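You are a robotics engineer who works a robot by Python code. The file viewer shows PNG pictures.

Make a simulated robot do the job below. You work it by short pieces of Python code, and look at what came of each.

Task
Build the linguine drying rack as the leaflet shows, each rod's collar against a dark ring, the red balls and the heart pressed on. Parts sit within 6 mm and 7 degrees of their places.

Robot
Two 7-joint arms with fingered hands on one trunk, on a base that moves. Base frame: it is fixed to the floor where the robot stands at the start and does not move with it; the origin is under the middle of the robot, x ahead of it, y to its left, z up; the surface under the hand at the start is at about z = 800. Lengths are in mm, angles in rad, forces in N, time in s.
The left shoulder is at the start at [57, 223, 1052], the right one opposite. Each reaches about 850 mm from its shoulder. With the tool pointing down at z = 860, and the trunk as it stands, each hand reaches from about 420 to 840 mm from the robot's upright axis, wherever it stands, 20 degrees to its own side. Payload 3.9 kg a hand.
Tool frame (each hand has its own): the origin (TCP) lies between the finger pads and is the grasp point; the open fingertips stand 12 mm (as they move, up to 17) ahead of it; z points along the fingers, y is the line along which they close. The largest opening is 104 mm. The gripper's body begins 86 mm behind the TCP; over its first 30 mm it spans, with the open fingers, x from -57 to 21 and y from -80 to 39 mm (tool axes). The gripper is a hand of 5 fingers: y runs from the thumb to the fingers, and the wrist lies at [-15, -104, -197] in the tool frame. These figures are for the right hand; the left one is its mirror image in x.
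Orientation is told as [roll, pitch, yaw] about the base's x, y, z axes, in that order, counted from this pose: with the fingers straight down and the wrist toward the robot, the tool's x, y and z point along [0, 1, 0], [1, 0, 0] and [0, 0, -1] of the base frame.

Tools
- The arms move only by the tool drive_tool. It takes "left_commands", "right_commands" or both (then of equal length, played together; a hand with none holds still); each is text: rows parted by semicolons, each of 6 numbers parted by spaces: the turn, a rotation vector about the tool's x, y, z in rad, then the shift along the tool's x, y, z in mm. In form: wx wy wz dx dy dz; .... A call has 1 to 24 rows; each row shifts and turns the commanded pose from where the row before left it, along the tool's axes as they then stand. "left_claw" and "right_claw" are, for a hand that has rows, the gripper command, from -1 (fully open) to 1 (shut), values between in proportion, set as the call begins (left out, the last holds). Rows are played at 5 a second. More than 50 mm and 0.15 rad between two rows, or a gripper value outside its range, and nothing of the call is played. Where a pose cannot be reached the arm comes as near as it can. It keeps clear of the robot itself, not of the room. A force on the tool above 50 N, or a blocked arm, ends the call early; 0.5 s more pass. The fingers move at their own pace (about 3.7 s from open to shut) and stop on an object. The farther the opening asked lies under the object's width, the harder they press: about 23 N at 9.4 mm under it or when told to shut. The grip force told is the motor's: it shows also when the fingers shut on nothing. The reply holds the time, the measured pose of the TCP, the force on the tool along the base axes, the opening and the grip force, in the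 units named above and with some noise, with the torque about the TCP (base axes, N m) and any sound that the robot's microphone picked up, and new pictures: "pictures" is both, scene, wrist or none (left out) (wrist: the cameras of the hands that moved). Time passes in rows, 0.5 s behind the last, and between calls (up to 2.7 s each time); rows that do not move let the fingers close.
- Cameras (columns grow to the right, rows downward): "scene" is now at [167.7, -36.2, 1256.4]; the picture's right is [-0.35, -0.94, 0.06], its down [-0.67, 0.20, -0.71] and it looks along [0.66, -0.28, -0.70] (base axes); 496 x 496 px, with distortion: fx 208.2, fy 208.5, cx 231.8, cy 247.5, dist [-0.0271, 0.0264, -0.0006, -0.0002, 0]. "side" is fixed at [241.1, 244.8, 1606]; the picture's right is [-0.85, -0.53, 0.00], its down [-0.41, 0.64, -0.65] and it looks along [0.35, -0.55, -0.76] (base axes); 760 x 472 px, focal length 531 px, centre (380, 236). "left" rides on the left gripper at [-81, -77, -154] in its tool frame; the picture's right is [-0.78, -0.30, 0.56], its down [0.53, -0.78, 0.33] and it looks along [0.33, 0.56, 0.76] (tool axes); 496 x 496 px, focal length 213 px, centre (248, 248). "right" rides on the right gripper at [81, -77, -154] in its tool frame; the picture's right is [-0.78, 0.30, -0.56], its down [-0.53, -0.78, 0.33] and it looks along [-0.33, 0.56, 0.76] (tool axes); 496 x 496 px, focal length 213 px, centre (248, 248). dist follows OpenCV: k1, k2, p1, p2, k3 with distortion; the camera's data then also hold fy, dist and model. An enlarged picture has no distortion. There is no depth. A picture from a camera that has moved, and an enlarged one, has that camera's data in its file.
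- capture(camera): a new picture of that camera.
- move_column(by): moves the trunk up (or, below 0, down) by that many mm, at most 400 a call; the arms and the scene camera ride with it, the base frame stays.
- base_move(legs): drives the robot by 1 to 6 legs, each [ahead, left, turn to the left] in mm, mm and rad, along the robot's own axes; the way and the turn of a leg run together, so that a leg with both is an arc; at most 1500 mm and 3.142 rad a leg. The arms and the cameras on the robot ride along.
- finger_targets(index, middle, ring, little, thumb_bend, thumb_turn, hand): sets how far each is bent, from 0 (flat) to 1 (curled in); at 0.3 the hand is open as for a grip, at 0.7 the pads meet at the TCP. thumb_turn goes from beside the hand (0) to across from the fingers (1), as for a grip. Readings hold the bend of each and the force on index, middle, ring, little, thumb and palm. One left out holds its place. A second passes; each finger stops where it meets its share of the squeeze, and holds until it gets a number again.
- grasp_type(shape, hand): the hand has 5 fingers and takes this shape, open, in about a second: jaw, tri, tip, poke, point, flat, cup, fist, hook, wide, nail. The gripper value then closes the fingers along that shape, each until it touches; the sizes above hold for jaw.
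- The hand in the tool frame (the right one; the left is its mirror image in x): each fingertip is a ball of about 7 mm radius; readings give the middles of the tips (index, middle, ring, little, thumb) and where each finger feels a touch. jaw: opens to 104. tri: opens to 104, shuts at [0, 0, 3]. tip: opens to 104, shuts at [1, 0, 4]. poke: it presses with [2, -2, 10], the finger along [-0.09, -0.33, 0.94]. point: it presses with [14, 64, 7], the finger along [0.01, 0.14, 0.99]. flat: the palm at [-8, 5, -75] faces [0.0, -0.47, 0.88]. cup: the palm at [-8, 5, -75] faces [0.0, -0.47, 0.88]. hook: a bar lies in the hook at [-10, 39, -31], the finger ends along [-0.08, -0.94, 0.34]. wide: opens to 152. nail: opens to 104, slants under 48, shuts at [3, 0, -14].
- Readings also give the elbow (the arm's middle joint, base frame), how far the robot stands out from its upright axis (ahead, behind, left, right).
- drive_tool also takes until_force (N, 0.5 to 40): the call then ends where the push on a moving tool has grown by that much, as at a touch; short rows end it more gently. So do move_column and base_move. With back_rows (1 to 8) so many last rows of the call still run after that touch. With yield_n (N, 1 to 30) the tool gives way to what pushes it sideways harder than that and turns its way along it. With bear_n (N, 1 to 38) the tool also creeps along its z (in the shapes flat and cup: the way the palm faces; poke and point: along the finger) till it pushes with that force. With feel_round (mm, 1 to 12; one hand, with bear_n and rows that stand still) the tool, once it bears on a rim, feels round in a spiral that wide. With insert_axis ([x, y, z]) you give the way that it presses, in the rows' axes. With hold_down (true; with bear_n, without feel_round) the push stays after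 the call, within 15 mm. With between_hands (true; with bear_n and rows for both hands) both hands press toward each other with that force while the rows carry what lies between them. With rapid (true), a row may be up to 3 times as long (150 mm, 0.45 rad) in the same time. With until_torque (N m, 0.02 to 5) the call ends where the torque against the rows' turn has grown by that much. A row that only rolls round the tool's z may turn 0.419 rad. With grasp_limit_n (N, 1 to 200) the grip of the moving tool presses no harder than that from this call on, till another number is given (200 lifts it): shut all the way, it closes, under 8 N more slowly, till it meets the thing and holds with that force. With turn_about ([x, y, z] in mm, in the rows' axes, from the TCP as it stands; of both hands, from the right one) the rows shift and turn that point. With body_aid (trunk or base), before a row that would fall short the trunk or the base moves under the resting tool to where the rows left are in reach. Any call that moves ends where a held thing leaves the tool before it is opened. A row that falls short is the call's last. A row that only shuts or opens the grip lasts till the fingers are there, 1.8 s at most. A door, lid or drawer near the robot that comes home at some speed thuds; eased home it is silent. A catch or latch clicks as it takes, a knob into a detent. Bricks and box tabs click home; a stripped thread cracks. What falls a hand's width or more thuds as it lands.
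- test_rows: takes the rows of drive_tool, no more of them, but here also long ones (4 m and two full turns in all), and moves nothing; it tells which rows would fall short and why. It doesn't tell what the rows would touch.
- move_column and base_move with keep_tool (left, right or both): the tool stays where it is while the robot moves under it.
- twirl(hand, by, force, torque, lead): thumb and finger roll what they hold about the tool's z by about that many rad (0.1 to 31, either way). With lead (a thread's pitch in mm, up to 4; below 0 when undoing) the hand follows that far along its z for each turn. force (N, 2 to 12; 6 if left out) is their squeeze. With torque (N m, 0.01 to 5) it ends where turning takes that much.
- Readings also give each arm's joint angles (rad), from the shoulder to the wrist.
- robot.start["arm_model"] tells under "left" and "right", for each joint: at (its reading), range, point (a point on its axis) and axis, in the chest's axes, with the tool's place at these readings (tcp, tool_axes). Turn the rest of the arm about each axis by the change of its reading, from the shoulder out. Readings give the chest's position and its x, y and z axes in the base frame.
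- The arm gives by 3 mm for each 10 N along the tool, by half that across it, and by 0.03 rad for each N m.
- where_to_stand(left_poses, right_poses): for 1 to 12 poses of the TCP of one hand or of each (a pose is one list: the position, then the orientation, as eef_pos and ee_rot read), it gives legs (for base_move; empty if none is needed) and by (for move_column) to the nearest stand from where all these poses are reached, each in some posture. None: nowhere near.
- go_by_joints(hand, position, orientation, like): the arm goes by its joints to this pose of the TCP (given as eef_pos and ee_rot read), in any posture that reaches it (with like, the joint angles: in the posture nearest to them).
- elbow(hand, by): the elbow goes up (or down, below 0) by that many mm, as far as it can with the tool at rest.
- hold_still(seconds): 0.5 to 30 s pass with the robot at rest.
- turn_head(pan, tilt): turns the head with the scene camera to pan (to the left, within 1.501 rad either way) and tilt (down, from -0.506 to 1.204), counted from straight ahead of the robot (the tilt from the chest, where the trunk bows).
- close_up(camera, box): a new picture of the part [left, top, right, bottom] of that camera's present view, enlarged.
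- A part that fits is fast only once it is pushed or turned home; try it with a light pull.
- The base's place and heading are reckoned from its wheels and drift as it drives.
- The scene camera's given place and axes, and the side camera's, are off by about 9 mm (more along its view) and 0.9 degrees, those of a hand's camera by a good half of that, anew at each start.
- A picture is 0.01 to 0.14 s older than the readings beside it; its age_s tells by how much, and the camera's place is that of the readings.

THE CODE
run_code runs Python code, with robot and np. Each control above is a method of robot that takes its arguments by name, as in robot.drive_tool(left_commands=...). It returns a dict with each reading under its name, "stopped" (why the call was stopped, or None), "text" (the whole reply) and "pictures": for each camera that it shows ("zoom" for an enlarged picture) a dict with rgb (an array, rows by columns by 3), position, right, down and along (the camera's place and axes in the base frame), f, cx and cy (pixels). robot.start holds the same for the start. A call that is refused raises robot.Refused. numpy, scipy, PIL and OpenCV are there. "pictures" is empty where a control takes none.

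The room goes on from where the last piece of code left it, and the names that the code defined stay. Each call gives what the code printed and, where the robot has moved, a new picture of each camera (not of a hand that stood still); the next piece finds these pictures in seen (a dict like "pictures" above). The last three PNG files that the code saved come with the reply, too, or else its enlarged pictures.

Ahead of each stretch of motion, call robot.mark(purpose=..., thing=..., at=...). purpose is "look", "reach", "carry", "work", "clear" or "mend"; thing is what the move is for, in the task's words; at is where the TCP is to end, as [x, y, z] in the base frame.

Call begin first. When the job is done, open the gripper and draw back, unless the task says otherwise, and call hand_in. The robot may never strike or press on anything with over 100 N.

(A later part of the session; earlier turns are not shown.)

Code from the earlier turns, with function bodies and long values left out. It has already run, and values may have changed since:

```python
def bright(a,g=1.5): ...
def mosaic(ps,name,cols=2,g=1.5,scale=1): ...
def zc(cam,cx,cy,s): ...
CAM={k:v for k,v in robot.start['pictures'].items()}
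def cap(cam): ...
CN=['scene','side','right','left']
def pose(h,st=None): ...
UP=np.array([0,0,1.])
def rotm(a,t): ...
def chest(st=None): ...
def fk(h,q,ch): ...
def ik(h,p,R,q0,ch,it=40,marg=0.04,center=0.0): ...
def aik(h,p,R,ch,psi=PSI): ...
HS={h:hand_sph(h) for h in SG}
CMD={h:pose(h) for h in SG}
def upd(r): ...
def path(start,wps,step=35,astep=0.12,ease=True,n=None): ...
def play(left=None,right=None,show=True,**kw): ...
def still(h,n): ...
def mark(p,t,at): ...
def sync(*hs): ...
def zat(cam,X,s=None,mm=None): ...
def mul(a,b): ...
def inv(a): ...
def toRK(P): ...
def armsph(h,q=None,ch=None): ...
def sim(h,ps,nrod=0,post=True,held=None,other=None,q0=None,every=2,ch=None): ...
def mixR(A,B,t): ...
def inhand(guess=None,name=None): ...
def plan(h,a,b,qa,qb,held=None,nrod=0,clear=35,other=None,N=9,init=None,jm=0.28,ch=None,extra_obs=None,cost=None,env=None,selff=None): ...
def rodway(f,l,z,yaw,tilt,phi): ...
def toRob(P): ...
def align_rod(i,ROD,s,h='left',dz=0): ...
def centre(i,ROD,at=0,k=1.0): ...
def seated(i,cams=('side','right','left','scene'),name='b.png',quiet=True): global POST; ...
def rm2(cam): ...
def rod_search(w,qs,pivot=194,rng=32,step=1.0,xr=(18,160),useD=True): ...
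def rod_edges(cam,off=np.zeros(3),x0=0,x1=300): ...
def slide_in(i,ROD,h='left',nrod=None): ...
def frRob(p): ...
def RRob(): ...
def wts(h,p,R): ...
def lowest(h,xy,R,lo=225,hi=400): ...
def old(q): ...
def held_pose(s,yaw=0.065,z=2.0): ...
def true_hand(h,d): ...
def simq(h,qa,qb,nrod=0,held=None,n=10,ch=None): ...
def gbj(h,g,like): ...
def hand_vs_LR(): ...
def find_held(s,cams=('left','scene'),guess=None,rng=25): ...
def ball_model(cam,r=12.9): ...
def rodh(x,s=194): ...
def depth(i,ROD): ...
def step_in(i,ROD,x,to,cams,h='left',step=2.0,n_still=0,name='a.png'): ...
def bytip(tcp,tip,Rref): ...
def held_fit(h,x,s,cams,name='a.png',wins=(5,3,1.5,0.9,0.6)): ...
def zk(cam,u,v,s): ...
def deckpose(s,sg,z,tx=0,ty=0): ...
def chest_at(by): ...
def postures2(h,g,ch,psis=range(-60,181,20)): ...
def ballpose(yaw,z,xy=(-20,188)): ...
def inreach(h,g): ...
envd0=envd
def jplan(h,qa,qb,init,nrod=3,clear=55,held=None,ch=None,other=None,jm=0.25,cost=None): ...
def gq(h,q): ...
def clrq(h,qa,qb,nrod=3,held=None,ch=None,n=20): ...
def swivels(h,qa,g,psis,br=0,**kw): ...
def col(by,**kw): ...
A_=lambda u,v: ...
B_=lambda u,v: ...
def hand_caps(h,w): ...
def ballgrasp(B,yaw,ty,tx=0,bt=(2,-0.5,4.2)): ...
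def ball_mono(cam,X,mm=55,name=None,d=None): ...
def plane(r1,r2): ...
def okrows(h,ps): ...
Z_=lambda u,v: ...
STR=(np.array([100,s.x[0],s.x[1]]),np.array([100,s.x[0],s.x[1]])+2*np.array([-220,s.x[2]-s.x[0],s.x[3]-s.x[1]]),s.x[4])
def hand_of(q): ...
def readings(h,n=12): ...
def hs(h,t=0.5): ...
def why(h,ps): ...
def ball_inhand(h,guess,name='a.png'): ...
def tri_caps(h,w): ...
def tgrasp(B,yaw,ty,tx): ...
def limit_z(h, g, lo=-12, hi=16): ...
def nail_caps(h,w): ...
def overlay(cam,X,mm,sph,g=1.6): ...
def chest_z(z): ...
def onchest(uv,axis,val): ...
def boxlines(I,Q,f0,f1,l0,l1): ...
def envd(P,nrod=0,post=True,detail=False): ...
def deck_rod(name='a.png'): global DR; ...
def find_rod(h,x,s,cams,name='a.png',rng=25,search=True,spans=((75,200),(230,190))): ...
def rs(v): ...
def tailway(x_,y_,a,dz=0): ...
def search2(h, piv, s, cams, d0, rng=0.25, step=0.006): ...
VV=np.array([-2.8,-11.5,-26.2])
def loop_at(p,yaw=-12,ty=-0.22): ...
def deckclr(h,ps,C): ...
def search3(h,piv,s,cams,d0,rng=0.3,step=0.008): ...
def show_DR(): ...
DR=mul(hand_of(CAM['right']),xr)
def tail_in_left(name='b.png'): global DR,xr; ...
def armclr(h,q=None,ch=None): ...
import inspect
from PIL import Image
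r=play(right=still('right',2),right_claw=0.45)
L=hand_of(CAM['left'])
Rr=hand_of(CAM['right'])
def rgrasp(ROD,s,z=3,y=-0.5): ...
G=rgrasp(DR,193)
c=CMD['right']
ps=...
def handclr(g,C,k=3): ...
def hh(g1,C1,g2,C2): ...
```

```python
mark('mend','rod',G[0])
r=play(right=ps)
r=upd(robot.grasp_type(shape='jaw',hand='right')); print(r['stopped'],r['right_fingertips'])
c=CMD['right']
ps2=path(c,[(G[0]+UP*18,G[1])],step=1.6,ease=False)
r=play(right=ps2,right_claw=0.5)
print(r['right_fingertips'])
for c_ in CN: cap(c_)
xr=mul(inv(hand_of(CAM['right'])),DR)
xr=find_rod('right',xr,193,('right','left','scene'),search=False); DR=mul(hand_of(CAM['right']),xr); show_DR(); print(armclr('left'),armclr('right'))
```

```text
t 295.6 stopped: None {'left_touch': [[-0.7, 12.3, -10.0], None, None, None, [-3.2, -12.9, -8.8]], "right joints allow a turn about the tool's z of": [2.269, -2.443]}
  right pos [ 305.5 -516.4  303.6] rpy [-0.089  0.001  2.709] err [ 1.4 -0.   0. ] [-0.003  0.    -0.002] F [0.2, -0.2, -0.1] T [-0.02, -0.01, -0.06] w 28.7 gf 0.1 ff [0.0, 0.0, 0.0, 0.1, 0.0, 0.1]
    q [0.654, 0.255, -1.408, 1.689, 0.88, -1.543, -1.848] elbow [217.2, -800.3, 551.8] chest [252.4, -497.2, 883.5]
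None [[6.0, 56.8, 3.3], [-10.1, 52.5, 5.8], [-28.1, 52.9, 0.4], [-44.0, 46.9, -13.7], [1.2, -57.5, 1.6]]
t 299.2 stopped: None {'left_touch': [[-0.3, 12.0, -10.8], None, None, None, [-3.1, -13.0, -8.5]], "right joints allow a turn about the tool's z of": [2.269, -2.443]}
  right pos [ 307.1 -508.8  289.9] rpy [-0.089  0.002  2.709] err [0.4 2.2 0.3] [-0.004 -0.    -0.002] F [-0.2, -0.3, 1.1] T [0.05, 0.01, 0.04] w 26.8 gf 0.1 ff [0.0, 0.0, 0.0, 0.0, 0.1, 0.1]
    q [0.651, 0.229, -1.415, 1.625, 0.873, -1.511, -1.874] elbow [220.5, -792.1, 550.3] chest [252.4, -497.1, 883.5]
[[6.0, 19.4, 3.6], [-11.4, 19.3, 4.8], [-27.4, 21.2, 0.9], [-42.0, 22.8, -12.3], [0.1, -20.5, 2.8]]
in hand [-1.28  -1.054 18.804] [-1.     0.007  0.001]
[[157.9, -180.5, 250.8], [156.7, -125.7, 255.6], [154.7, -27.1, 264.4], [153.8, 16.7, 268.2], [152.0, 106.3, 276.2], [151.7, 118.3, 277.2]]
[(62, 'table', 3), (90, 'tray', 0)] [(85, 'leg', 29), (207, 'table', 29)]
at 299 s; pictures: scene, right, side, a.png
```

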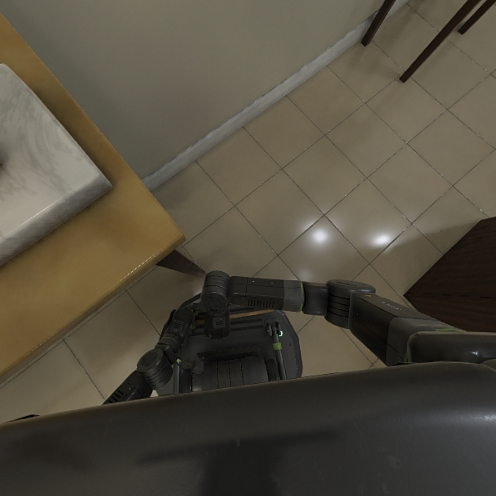

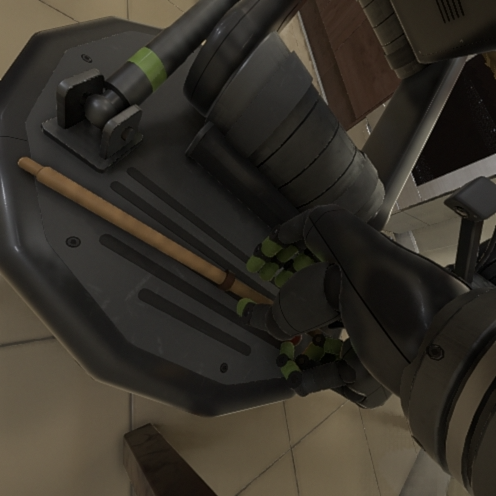

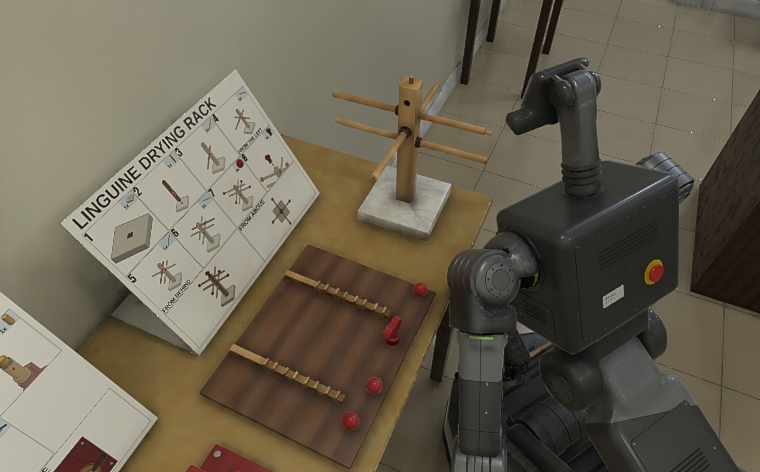

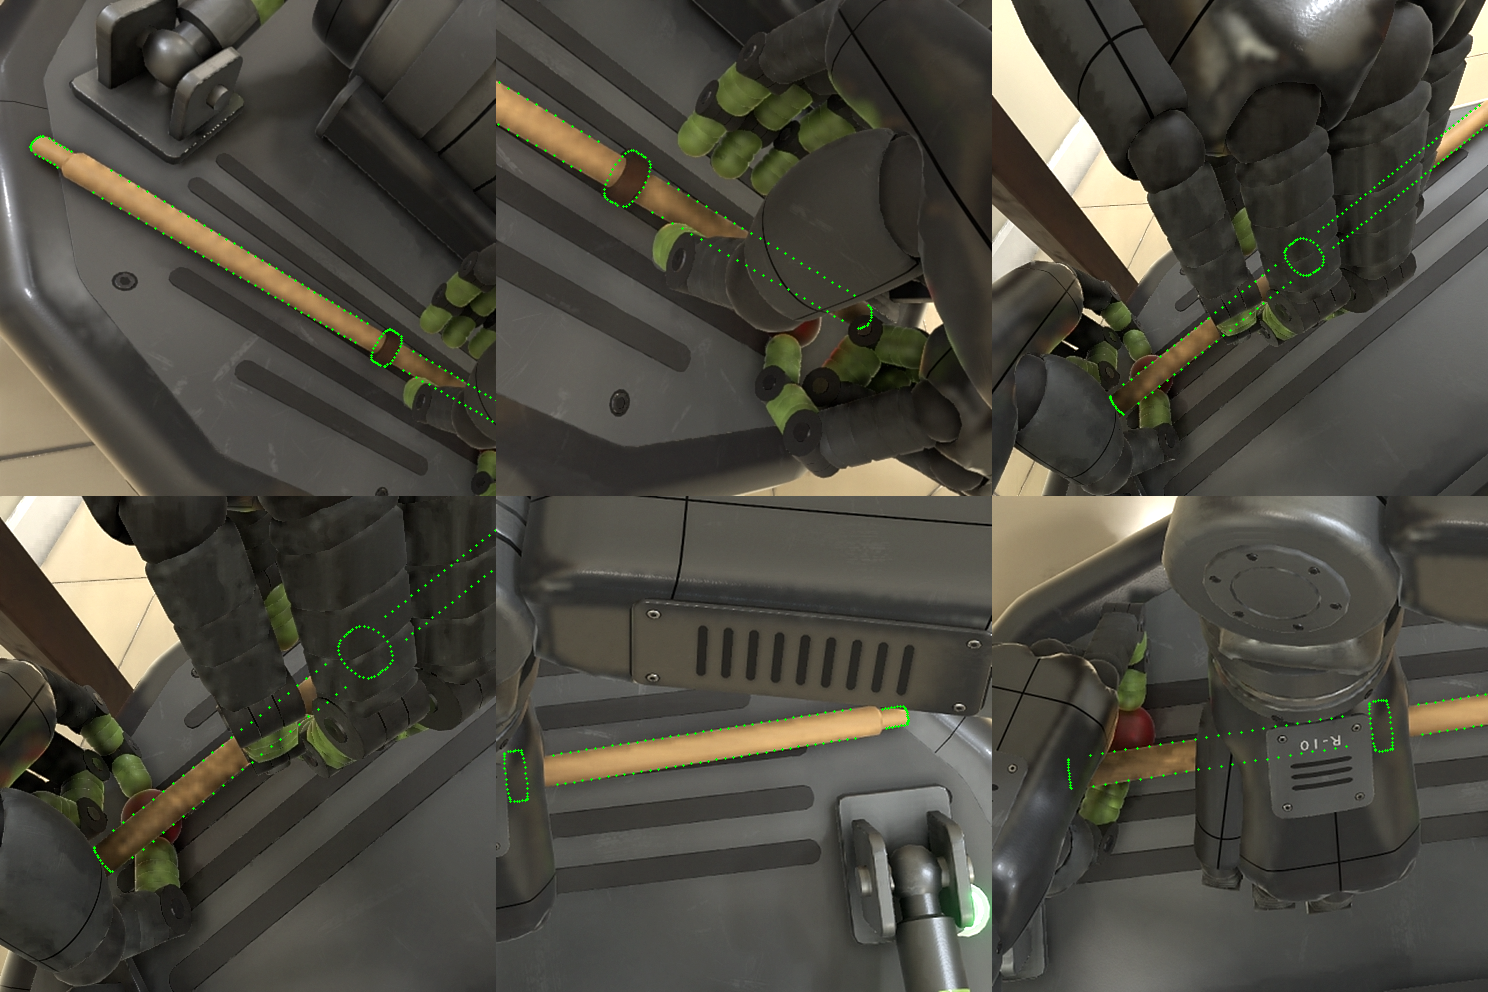

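```python
c=CMD['right']; g=(c[0]+c[1]@np.array([-1,0,17.]),c[1])
ps=path(c,[g],step=5); print(why('right',ps))
r=play(right=ps)
print(r['right_fingertips'])
for c_ in CN: cap(c_)
xr=mul(inv(hand_of(CAM['right'])),DR)
xr=find_rod('right',xr,193,('right','left','scene'),search=False); DR=mul(hand_of(CAM['right']),xr); show_DR(); print(armclr('left'),armclr('right'))
H=hand_of(CAM['right']); print(toRob(H[0]))
tips=[(H[0]+H[1]@np.array(t),7) for t in r['right_fingertips']]
mosaic([overlay('right',H[0],70,tips),overlay('left',H[0]+H[1]@np.array([-25,0,0.]),70,tips)],'c.png',g=1.0)
```

```text
every row is in reach
right fingertips at the last pose, as now bent (base frame): [[287.0, -505.0, 269.0], [294.0, -490.0, 271.0]
t 300.8 stopped: None {'left_touch': [[0.1, 11.5, -10.4], None, None, None, [-3.0, -12.6, -9.3]], "right joints allow a turn about the tool's z of": [2.269, -2.269]}
  right pos [ 308.3 -507.4  274.2] rpy [-0.089  0.002  2.709] err [0.5 1.2 1.5] [-0.004 -0.    -0.002] F [-0.3, -0.7, 0.1] T [0.03, 0.0, 0.03] w 26.8 gf 0.1 ff [0.1, 0.0, 0.0, 0.0, 0.0, 0.1]
    q [0.648, 0.208, -1.421, 1.552, 0.869, -1.473, -1.911] elbow [224.4, -786.7, 551.5] chest [252.4, -497.1, 883.5]
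[[6.0, 19.4, 3.6], [-11.4, 19.3, 4.8], [-27.4, 21.2, 0.9], [-42.0, 22.8, -12.3], [0.1, -20.5, 2.8]]
in hand [ 0.708 -0.466  1.916] [-1.     0.011  0.001]
[[157.5, -181.1, 251.6], [156.2, -126.3, 256.6], [153.7, -27.8, 265.6], [152.7, 16.0, 269.6], [150.5, 105.6, 277.8], [150.2, 117.6, 278.9]]
[(62, 'table', 3), (90, 'tray', 0)] [(83, 'leg', 29), (222, 'table', 29)]
[152.318  11.564 271.1  ]
at 301 s; pictures: scene, right, side, a.png, c.png
```

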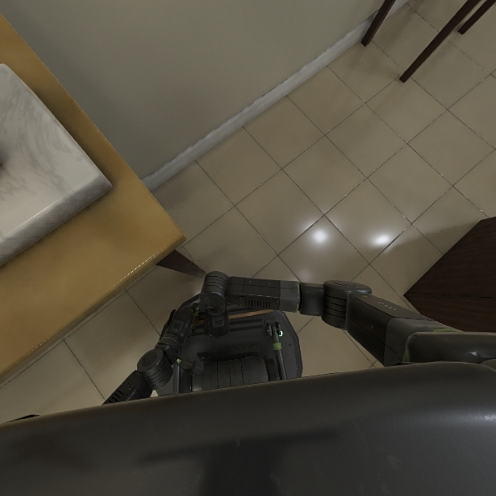

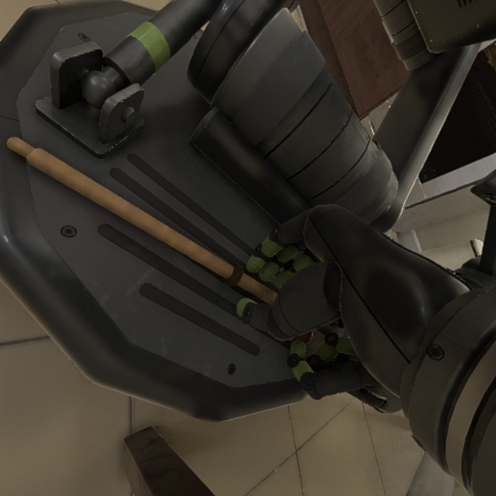

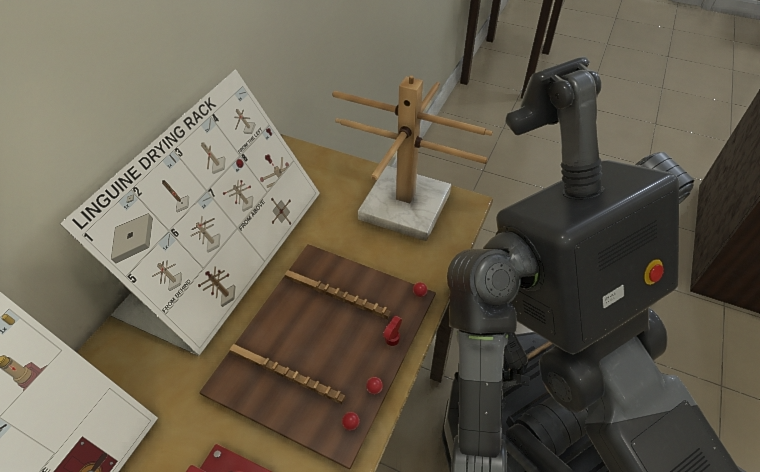

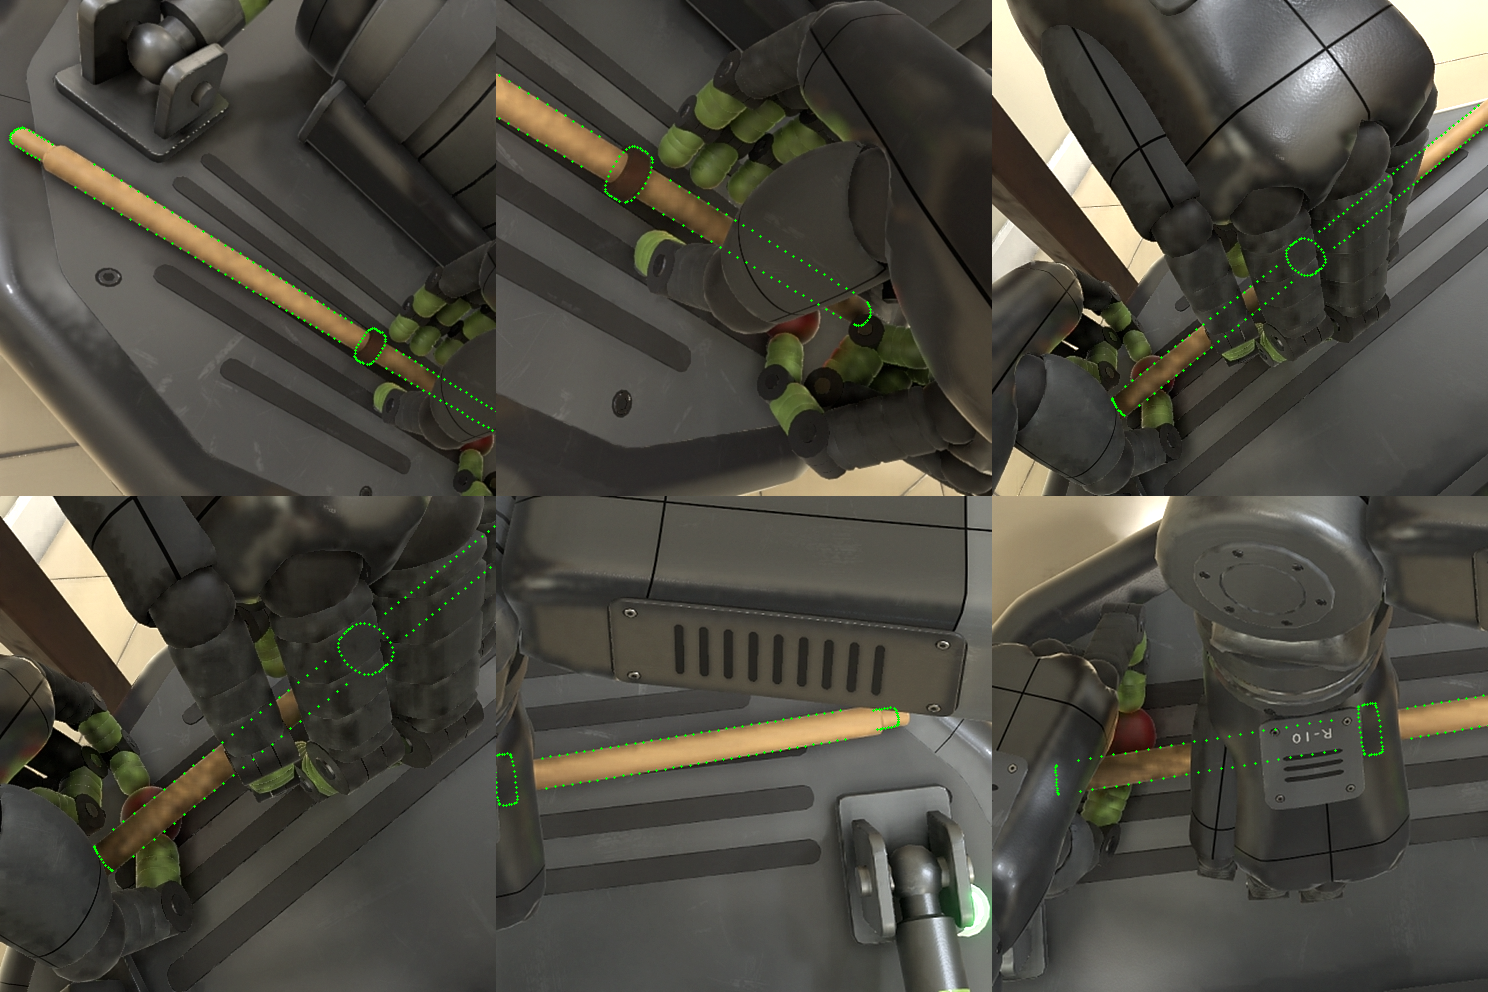

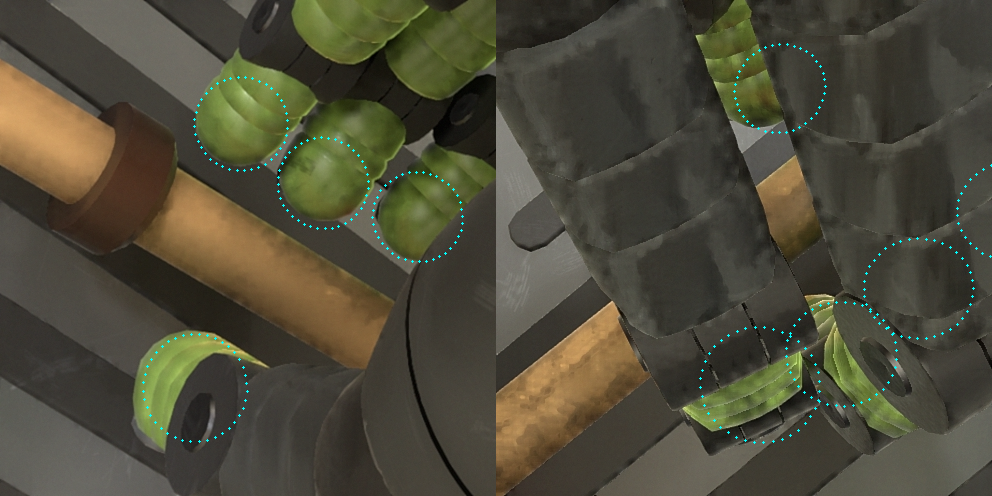

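```python
r=play(right=still('right',5),right_claw=1,grasp_limit_n=10)
print(r['right_fingertips'],r['left_finger forces'],r['left_grip_force'])
xr=find_rod('right',xr,193,('right','left'),search=False); DR=mul(hand_of(CAM['right']),xr); show_DR()
H=hand_of(CAM['right']); L=hand_of(CAM['left'])
tips=[(H[0]+H[1]@np.array(t),7) for t in r['right_fingertips']]
mosaic([overlay('right',H[0],70,tips),bright(zat('left',L[0]+L[1]@VV,mm=110)['rgb'],1.6)],'c.png',g=1.0)
```

```text
t 303.0 stopped: None {'left_mean force': [0.22, -0.21, -0.27], 'left_touch': [[-0.1, 10.8, -10.0], [9.4, -9.1, -34.7], None, None, [-2.7, -12.8, -10.1]], 'right_mean force': [-0.27, -0.12, 0.2], 'right_touch': [[5.9, 3.9, 2.3], [-10.8, 3.7, 3.8], [-26.4, 4.7, 2.3], None, [-0.1, -8.1, 2.6]], "right joints allow a turn about the tool's z of": [2.269, -2.269]}
  right pos [ 308.3 -507.4  274.3] rpy [-0.09   0.002  2.709] err [0.5 1.2 1.6] [-0.003 -0.001 -0.002] F [-0.1, 0.7, 0.9] T [0.01, -0.01, 0.04] w 8.1 gf 10.1 ff [4.9, 1.9, 2.0, 0.0, 8.2, 0.1]
    q [0.648, 0.208, -1.422, 1.553, 0.869, -1.473, -1.913] elbow [224.4, -786.7, 551.5] chest [252.4, -497.1, 883.5]
[[6.5, 7.6, 4.6], [-10.6, 9.0, 2.4], [-26.9, 9.6, 0.1], [-43.2, 6.0, -12.3], [-0.6, -13.4, 3.0]] [6.4, 0.3, 0.1, 0.0, 6.9, 0.0] 6.6
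in hand [ 0.688 -2.958  1.427] [-1.     0.009  0.007]
[[159.9, -181.1, 253.3], [158.6, -126.4, 258.0], [156.2, -27.7, 266.4], [155.2, 16.1, 270.2], [153.0, 105.7, 277.9], [152.7, 117.7, 278.9]]
at 303 s; pictures: scene, right, side, a.png, c.png
```

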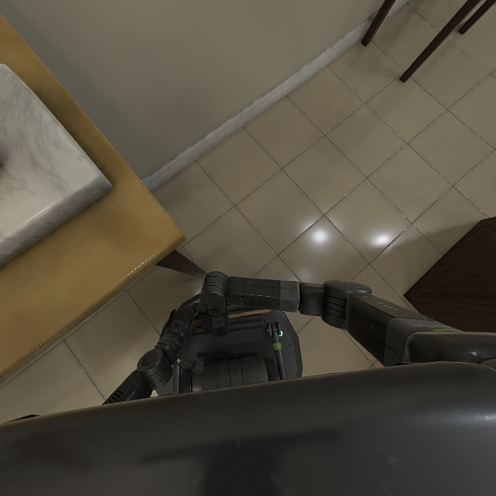

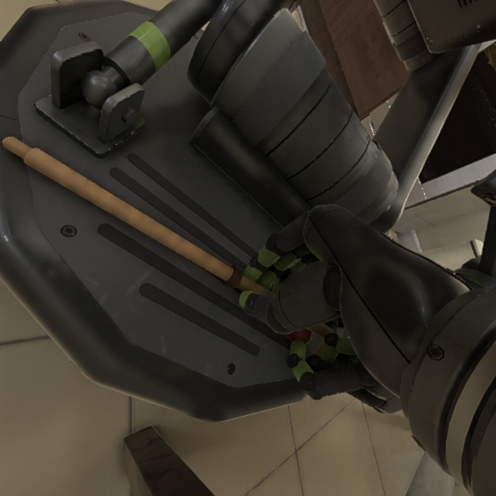

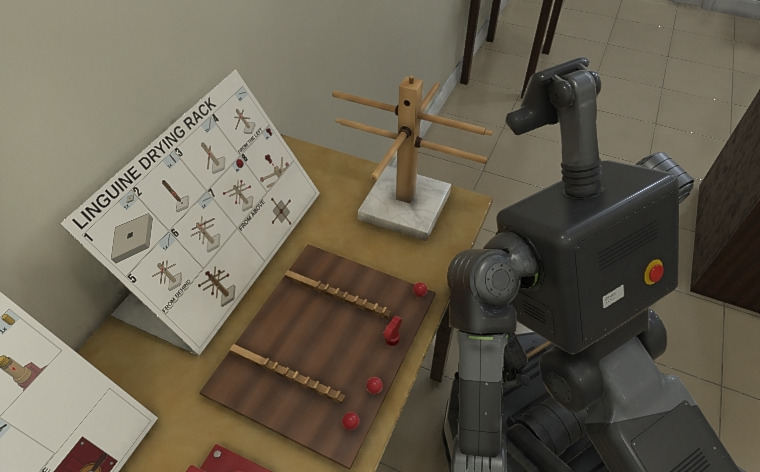

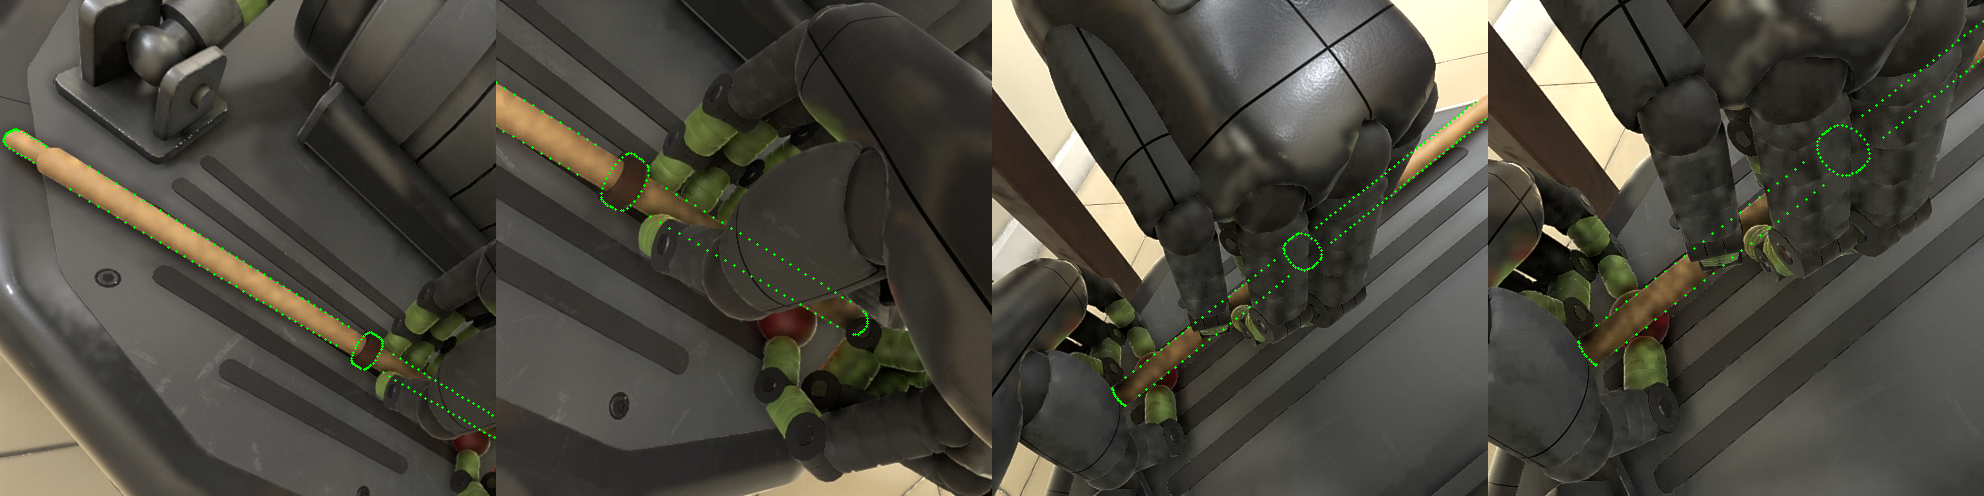

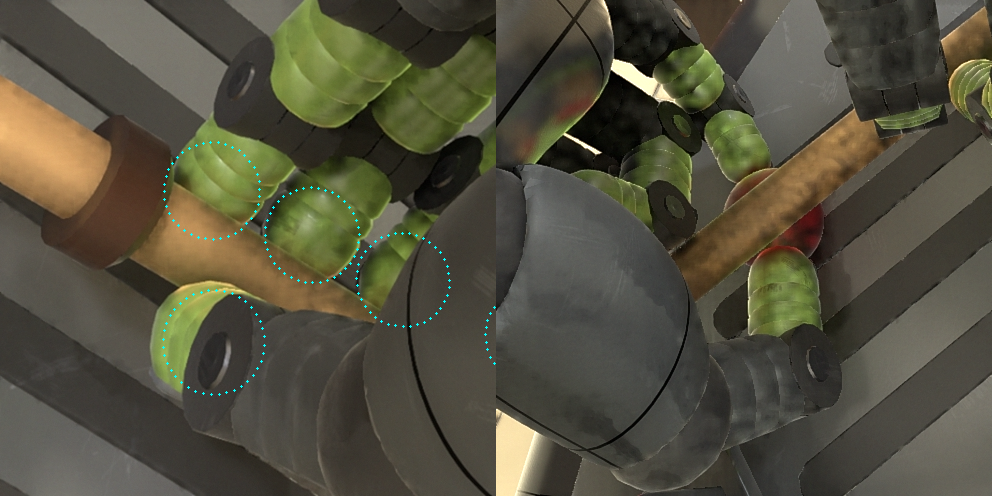

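```python
c=CMD['right']; tail=c[0]+c[1]@np.array([-100,-2,2.]); ax=RRob()@np.array([1,0,0.])
def about(c,piv,Rm,d): return (piv+Rm@(c[0]-piv)+d,Rm@c[1])
w1=about(c,tail,rotm(ax,-0.03),RRob()@np.array([-0.7,-8,0.7])); w2=about(c,tail,rotm(ax,-0.065),RRob()@np.array([-1,-22,2.5])); w3=about(c,tail,rotm(ax,-0.085),RRob()@np.array([-1,-36,3.]))
print([toRob(w[0]+w[1]@np.array([193,0,2.])).round() for w in (c,w1,w2,w3)])
ps=path(c,[w1,w2,w3],step=6); print(len(ps),why('right',ps))
mark('mend','rod',w3[0])
r=play(right=ps)
print(r['right_fingertips'],r['left_finger forces'],r['left_grip_force'])
xr=find_rod('right',xr,193,('right','left','scene'),search=True); DR=mul(hand_of(CAM['right']),xr); show_DR()
H=hand_of(CAM['right']); L=hand_of(CAM['left'])
mosaic([zat('right',H[0],mm=70),zat('left',L[0]+L[1]@VV,mm=70)],'c.png',g=1.6)
```

```text
[array([ 157., -179.,  253.]), array([ 157., -187.,  262.]), array([ 156., -202.,  274.]), array([ 156., -216.,  281.])]
8 every row is in reach
right fingertips at the last pose, as now bent (base frame): [[281.0, -543.0, 281.0], [287.0, -527.0, 282.0]
t 304.9 stopped: None {'left_touch': [[-0.1, 12.4, -10.7], None, None, None, [-3.6, -13.1, -10.0]], 'right_touch': [[6.2, 3.8, 4.1], [-10.8, 3.2, 2.8], [-27.4, 2.9, 2.0], None, [0.1, -7.6, 2.4]], "right joints allow a turn about the tool's z of": [2.269, -2.269]}
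  right pos [ 291.8 -541.   285.3] rpy [-0.008 -0.007  2.711] err [ 0.7 -0.1  1.1] [0.003 0.005 0.   ] F [-0.2, 0.6, 0.2] T [0.01, -0.01, -0.03] w 8.1 gf 9.9 ff [5.6, 1.7, 1.1, 0.1, 8.4, 0.0]
    q [0.654, 0.276, -1.422, 1.637, 0.874, -1.552, -1.847] elbow [213.4, -806.6, 555.2] chest [252.4, -497.2, 883.5]
[[6.5, 7.6, 4.6], [-10.6, 9.0, 2.4], [-26.6, 7.9, 0.2], [-43.2, 6.0, -12.3], [0.5, -13.1, 3.5]] [6.7, 0.1, 0.0, 0.0, 7.3, 0.0] 6.5
search -6.0 1.0 0.91
in hand [ 1.719 -3.783  0.054] [-0.999 -0.033 -0.008]
[[152.3, -218.5, 279.0], [153.3, -163.5, 279.8], [155.0, -64.6, 281.4], [155.7, -20.6, 282.1], [157.3, 69.4, 283.5], [157.5, 81.4, 283.7]]
at 305 s; pictures: scene, right, side, a.png, c.png
```

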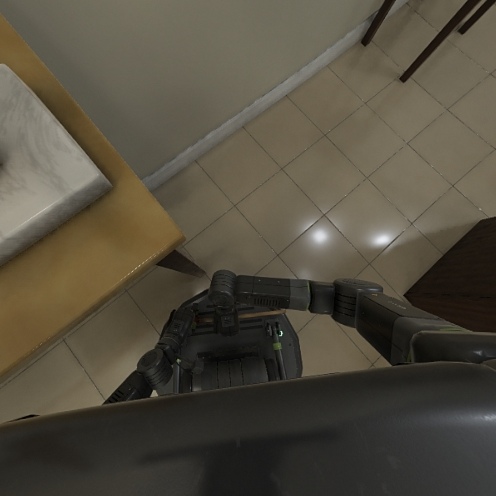

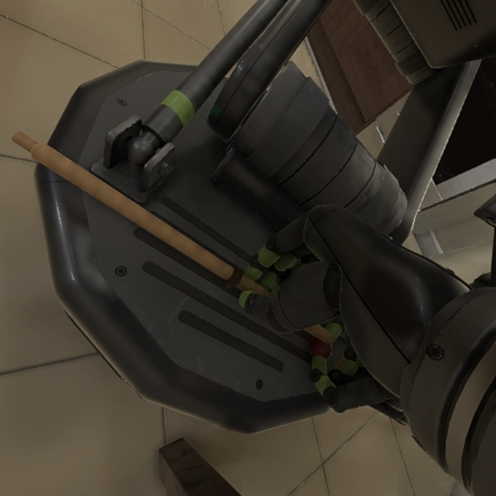

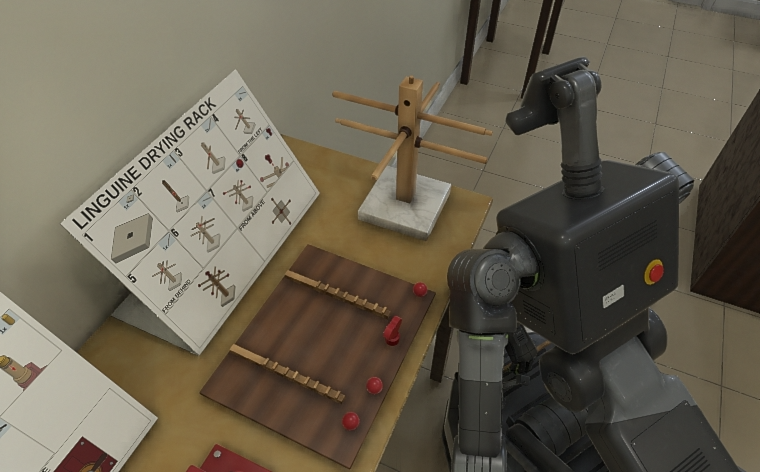

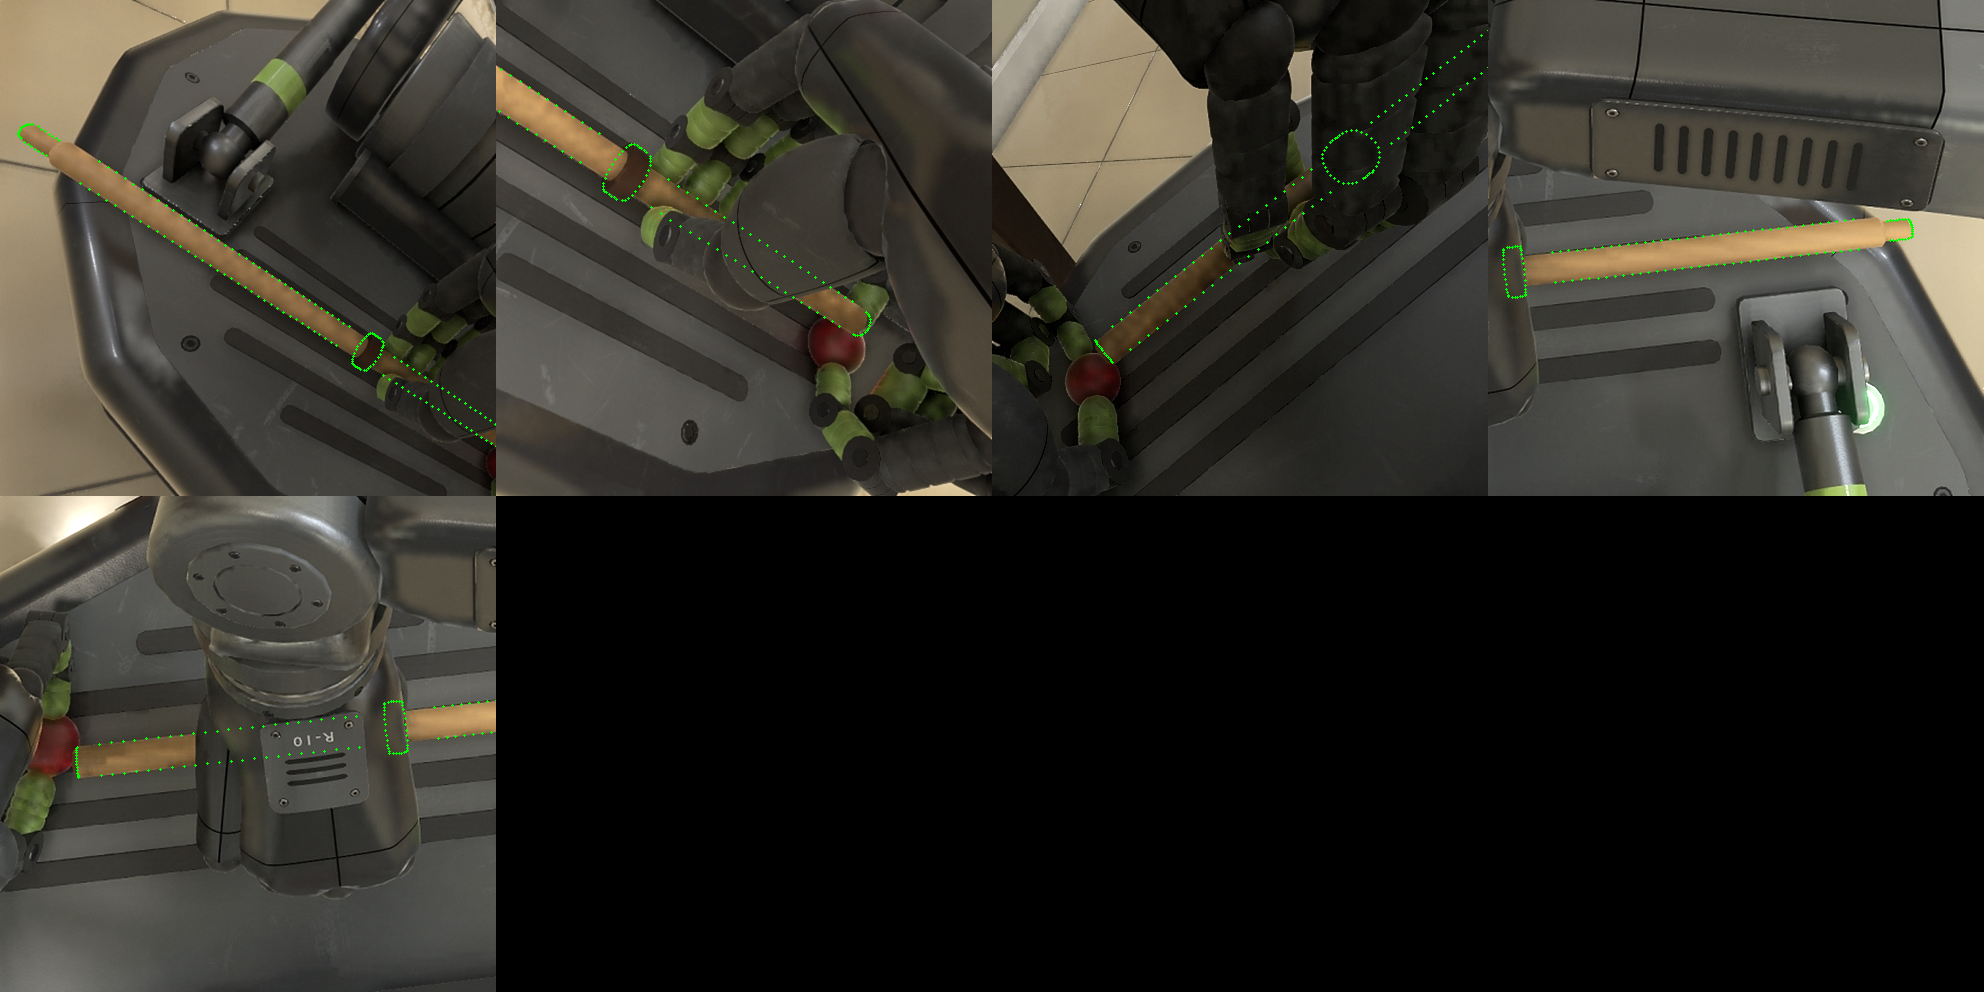

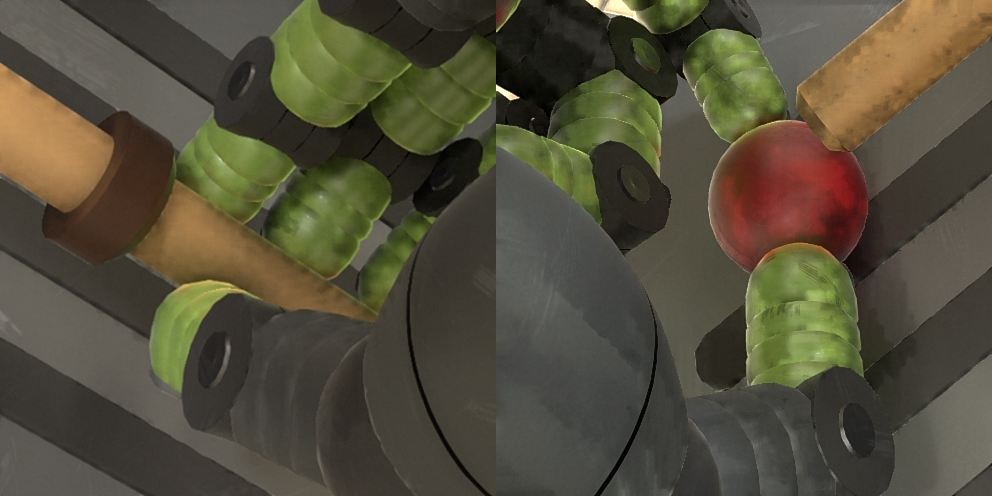

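```python
q0=zc('right',150,215,300)
r=hs('right',2.0)
q1=zc('right',150,215,300)
Image.fromarray(np.dstack([q0['rgb'][...,0],q1['rgb'][...,0],q1['rgb'][...,0]])).save('c.png')
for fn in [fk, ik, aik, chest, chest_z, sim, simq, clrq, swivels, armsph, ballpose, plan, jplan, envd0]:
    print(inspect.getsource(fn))
print(STR)
```

```text
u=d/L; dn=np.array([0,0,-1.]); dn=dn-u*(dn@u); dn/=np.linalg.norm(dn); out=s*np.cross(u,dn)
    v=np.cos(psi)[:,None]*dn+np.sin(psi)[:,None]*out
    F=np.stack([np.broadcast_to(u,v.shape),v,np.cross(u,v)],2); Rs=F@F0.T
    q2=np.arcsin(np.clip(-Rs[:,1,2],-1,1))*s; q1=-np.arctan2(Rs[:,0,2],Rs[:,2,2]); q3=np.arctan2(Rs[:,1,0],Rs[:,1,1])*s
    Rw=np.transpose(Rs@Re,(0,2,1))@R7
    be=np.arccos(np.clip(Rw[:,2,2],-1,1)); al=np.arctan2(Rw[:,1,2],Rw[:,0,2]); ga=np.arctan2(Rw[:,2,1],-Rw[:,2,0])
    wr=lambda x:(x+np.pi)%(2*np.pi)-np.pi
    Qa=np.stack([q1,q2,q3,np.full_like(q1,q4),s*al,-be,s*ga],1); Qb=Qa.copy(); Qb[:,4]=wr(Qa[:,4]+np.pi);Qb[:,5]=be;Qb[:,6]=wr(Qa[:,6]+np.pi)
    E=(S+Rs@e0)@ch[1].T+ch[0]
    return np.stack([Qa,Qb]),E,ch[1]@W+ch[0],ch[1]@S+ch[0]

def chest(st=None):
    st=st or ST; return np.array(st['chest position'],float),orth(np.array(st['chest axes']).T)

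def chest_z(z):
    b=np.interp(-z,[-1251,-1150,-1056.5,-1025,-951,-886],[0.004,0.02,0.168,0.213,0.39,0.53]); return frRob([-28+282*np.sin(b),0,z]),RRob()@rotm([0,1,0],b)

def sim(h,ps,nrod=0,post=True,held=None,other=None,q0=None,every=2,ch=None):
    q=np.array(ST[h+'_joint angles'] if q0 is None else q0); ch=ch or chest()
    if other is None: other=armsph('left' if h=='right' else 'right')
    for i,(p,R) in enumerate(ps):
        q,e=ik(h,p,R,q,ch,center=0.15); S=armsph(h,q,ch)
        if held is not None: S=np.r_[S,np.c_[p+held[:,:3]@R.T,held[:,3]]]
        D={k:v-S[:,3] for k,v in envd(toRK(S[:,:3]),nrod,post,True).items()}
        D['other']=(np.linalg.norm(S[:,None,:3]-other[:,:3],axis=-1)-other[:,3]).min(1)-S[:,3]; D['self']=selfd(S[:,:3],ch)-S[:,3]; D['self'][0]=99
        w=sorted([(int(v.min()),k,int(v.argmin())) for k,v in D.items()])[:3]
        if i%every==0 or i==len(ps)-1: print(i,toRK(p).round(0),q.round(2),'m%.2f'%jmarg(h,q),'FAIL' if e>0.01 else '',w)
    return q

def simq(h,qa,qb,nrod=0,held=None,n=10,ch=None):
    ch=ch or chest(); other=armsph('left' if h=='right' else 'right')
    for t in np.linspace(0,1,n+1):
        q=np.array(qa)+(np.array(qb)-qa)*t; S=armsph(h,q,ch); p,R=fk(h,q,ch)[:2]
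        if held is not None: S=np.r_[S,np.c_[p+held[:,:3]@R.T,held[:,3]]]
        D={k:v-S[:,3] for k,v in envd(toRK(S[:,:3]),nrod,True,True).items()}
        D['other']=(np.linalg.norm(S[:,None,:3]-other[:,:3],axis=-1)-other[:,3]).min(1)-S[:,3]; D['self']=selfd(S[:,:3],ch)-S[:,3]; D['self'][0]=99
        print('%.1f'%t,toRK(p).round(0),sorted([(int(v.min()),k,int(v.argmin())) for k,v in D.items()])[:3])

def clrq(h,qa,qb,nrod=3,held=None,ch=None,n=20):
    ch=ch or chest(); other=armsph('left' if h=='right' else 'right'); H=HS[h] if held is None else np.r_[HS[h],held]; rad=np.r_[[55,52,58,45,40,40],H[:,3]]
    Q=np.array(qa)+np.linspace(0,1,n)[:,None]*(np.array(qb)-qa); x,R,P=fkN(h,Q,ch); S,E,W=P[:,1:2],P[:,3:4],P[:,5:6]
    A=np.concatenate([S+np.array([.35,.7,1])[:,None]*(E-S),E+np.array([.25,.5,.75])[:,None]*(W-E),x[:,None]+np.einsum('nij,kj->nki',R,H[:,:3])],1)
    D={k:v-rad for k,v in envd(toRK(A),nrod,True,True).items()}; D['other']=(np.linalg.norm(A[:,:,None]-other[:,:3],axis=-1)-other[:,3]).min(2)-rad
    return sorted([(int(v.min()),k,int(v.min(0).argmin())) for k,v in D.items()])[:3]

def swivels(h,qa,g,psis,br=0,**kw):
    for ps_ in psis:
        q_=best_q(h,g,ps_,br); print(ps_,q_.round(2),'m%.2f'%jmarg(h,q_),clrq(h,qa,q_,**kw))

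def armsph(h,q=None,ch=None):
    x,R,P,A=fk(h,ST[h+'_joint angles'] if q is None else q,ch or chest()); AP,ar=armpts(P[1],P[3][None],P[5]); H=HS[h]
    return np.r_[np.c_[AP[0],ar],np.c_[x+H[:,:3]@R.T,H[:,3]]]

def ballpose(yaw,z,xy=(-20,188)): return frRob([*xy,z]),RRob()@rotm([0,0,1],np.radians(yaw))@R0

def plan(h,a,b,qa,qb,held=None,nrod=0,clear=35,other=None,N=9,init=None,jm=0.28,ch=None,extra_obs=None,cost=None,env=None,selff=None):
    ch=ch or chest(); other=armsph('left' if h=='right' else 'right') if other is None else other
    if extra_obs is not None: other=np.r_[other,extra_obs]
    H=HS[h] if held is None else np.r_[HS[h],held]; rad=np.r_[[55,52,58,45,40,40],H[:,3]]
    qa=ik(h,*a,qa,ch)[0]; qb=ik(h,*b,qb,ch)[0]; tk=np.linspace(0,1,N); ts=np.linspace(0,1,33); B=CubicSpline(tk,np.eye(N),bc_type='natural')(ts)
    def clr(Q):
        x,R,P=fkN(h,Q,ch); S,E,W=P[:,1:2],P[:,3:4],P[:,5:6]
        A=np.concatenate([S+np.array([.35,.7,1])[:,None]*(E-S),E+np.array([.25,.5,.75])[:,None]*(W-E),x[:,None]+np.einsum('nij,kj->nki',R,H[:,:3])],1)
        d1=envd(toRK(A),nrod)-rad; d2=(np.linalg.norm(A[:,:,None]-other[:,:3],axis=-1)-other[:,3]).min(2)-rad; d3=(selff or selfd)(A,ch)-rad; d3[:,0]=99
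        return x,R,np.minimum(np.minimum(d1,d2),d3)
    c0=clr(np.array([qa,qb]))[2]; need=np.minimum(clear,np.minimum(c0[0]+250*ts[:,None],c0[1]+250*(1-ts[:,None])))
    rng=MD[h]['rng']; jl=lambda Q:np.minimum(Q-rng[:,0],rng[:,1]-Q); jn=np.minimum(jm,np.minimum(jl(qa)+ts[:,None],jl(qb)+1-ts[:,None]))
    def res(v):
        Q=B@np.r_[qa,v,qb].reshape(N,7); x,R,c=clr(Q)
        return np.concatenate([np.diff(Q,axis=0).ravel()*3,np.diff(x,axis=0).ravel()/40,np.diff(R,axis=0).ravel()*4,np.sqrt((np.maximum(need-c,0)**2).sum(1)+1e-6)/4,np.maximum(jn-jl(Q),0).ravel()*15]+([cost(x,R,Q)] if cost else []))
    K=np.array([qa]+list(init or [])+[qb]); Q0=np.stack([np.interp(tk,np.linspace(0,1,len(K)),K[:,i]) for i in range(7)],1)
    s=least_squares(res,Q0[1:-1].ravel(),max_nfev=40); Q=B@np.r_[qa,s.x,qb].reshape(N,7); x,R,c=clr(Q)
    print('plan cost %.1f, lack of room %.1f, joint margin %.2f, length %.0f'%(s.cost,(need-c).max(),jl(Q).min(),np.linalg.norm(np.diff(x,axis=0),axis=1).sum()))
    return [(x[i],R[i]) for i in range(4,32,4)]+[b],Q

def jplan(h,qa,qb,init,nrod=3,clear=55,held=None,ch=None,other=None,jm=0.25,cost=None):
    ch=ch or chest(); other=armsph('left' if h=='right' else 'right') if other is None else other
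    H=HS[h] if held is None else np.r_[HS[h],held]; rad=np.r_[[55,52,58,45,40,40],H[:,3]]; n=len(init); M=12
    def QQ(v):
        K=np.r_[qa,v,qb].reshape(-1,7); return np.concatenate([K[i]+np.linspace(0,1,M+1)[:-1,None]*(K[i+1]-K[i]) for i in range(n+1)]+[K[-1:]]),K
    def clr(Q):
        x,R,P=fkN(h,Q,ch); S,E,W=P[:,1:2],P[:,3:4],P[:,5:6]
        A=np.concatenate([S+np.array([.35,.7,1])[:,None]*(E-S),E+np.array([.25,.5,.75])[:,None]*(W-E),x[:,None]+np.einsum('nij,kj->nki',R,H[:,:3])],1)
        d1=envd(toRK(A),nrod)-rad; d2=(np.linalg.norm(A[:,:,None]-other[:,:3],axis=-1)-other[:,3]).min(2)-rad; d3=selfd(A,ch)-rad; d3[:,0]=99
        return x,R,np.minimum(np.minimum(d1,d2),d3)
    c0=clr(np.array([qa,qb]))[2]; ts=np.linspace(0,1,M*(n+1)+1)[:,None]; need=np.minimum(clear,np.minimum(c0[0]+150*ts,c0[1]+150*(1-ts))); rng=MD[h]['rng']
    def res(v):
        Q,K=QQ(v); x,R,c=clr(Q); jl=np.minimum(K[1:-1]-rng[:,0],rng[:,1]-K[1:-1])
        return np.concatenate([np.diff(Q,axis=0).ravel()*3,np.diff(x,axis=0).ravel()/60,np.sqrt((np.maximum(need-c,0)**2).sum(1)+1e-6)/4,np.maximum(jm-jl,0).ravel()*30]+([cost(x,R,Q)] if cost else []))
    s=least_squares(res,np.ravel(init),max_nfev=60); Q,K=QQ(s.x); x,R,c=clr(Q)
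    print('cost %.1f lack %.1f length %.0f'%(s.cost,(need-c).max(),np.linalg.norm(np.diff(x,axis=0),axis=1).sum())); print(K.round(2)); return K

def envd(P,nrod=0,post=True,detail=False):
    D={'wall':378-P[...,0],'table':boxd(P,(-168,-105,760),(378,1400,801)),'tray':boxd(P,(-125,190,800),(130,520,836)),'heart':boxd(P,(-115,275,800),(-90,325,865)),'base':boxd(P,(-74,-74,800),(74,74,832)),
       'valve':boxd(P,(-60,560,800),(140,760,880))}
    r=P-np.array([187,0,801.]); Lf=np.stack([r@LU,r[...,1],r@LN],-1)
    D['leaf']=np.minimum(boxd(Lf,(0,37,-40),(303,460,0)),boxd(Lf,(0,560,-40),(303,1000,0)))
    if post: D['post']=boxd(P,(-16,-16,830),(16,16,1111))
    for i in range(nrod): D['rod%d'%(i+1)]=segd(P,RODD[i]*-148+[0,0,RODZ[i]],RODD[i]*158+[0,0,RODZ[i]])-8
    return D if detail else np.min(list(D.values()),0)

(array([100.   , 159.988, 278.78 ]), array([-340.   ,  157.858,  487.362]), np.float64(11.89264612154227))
at 307 s; pictures: scene, side, c.png
```

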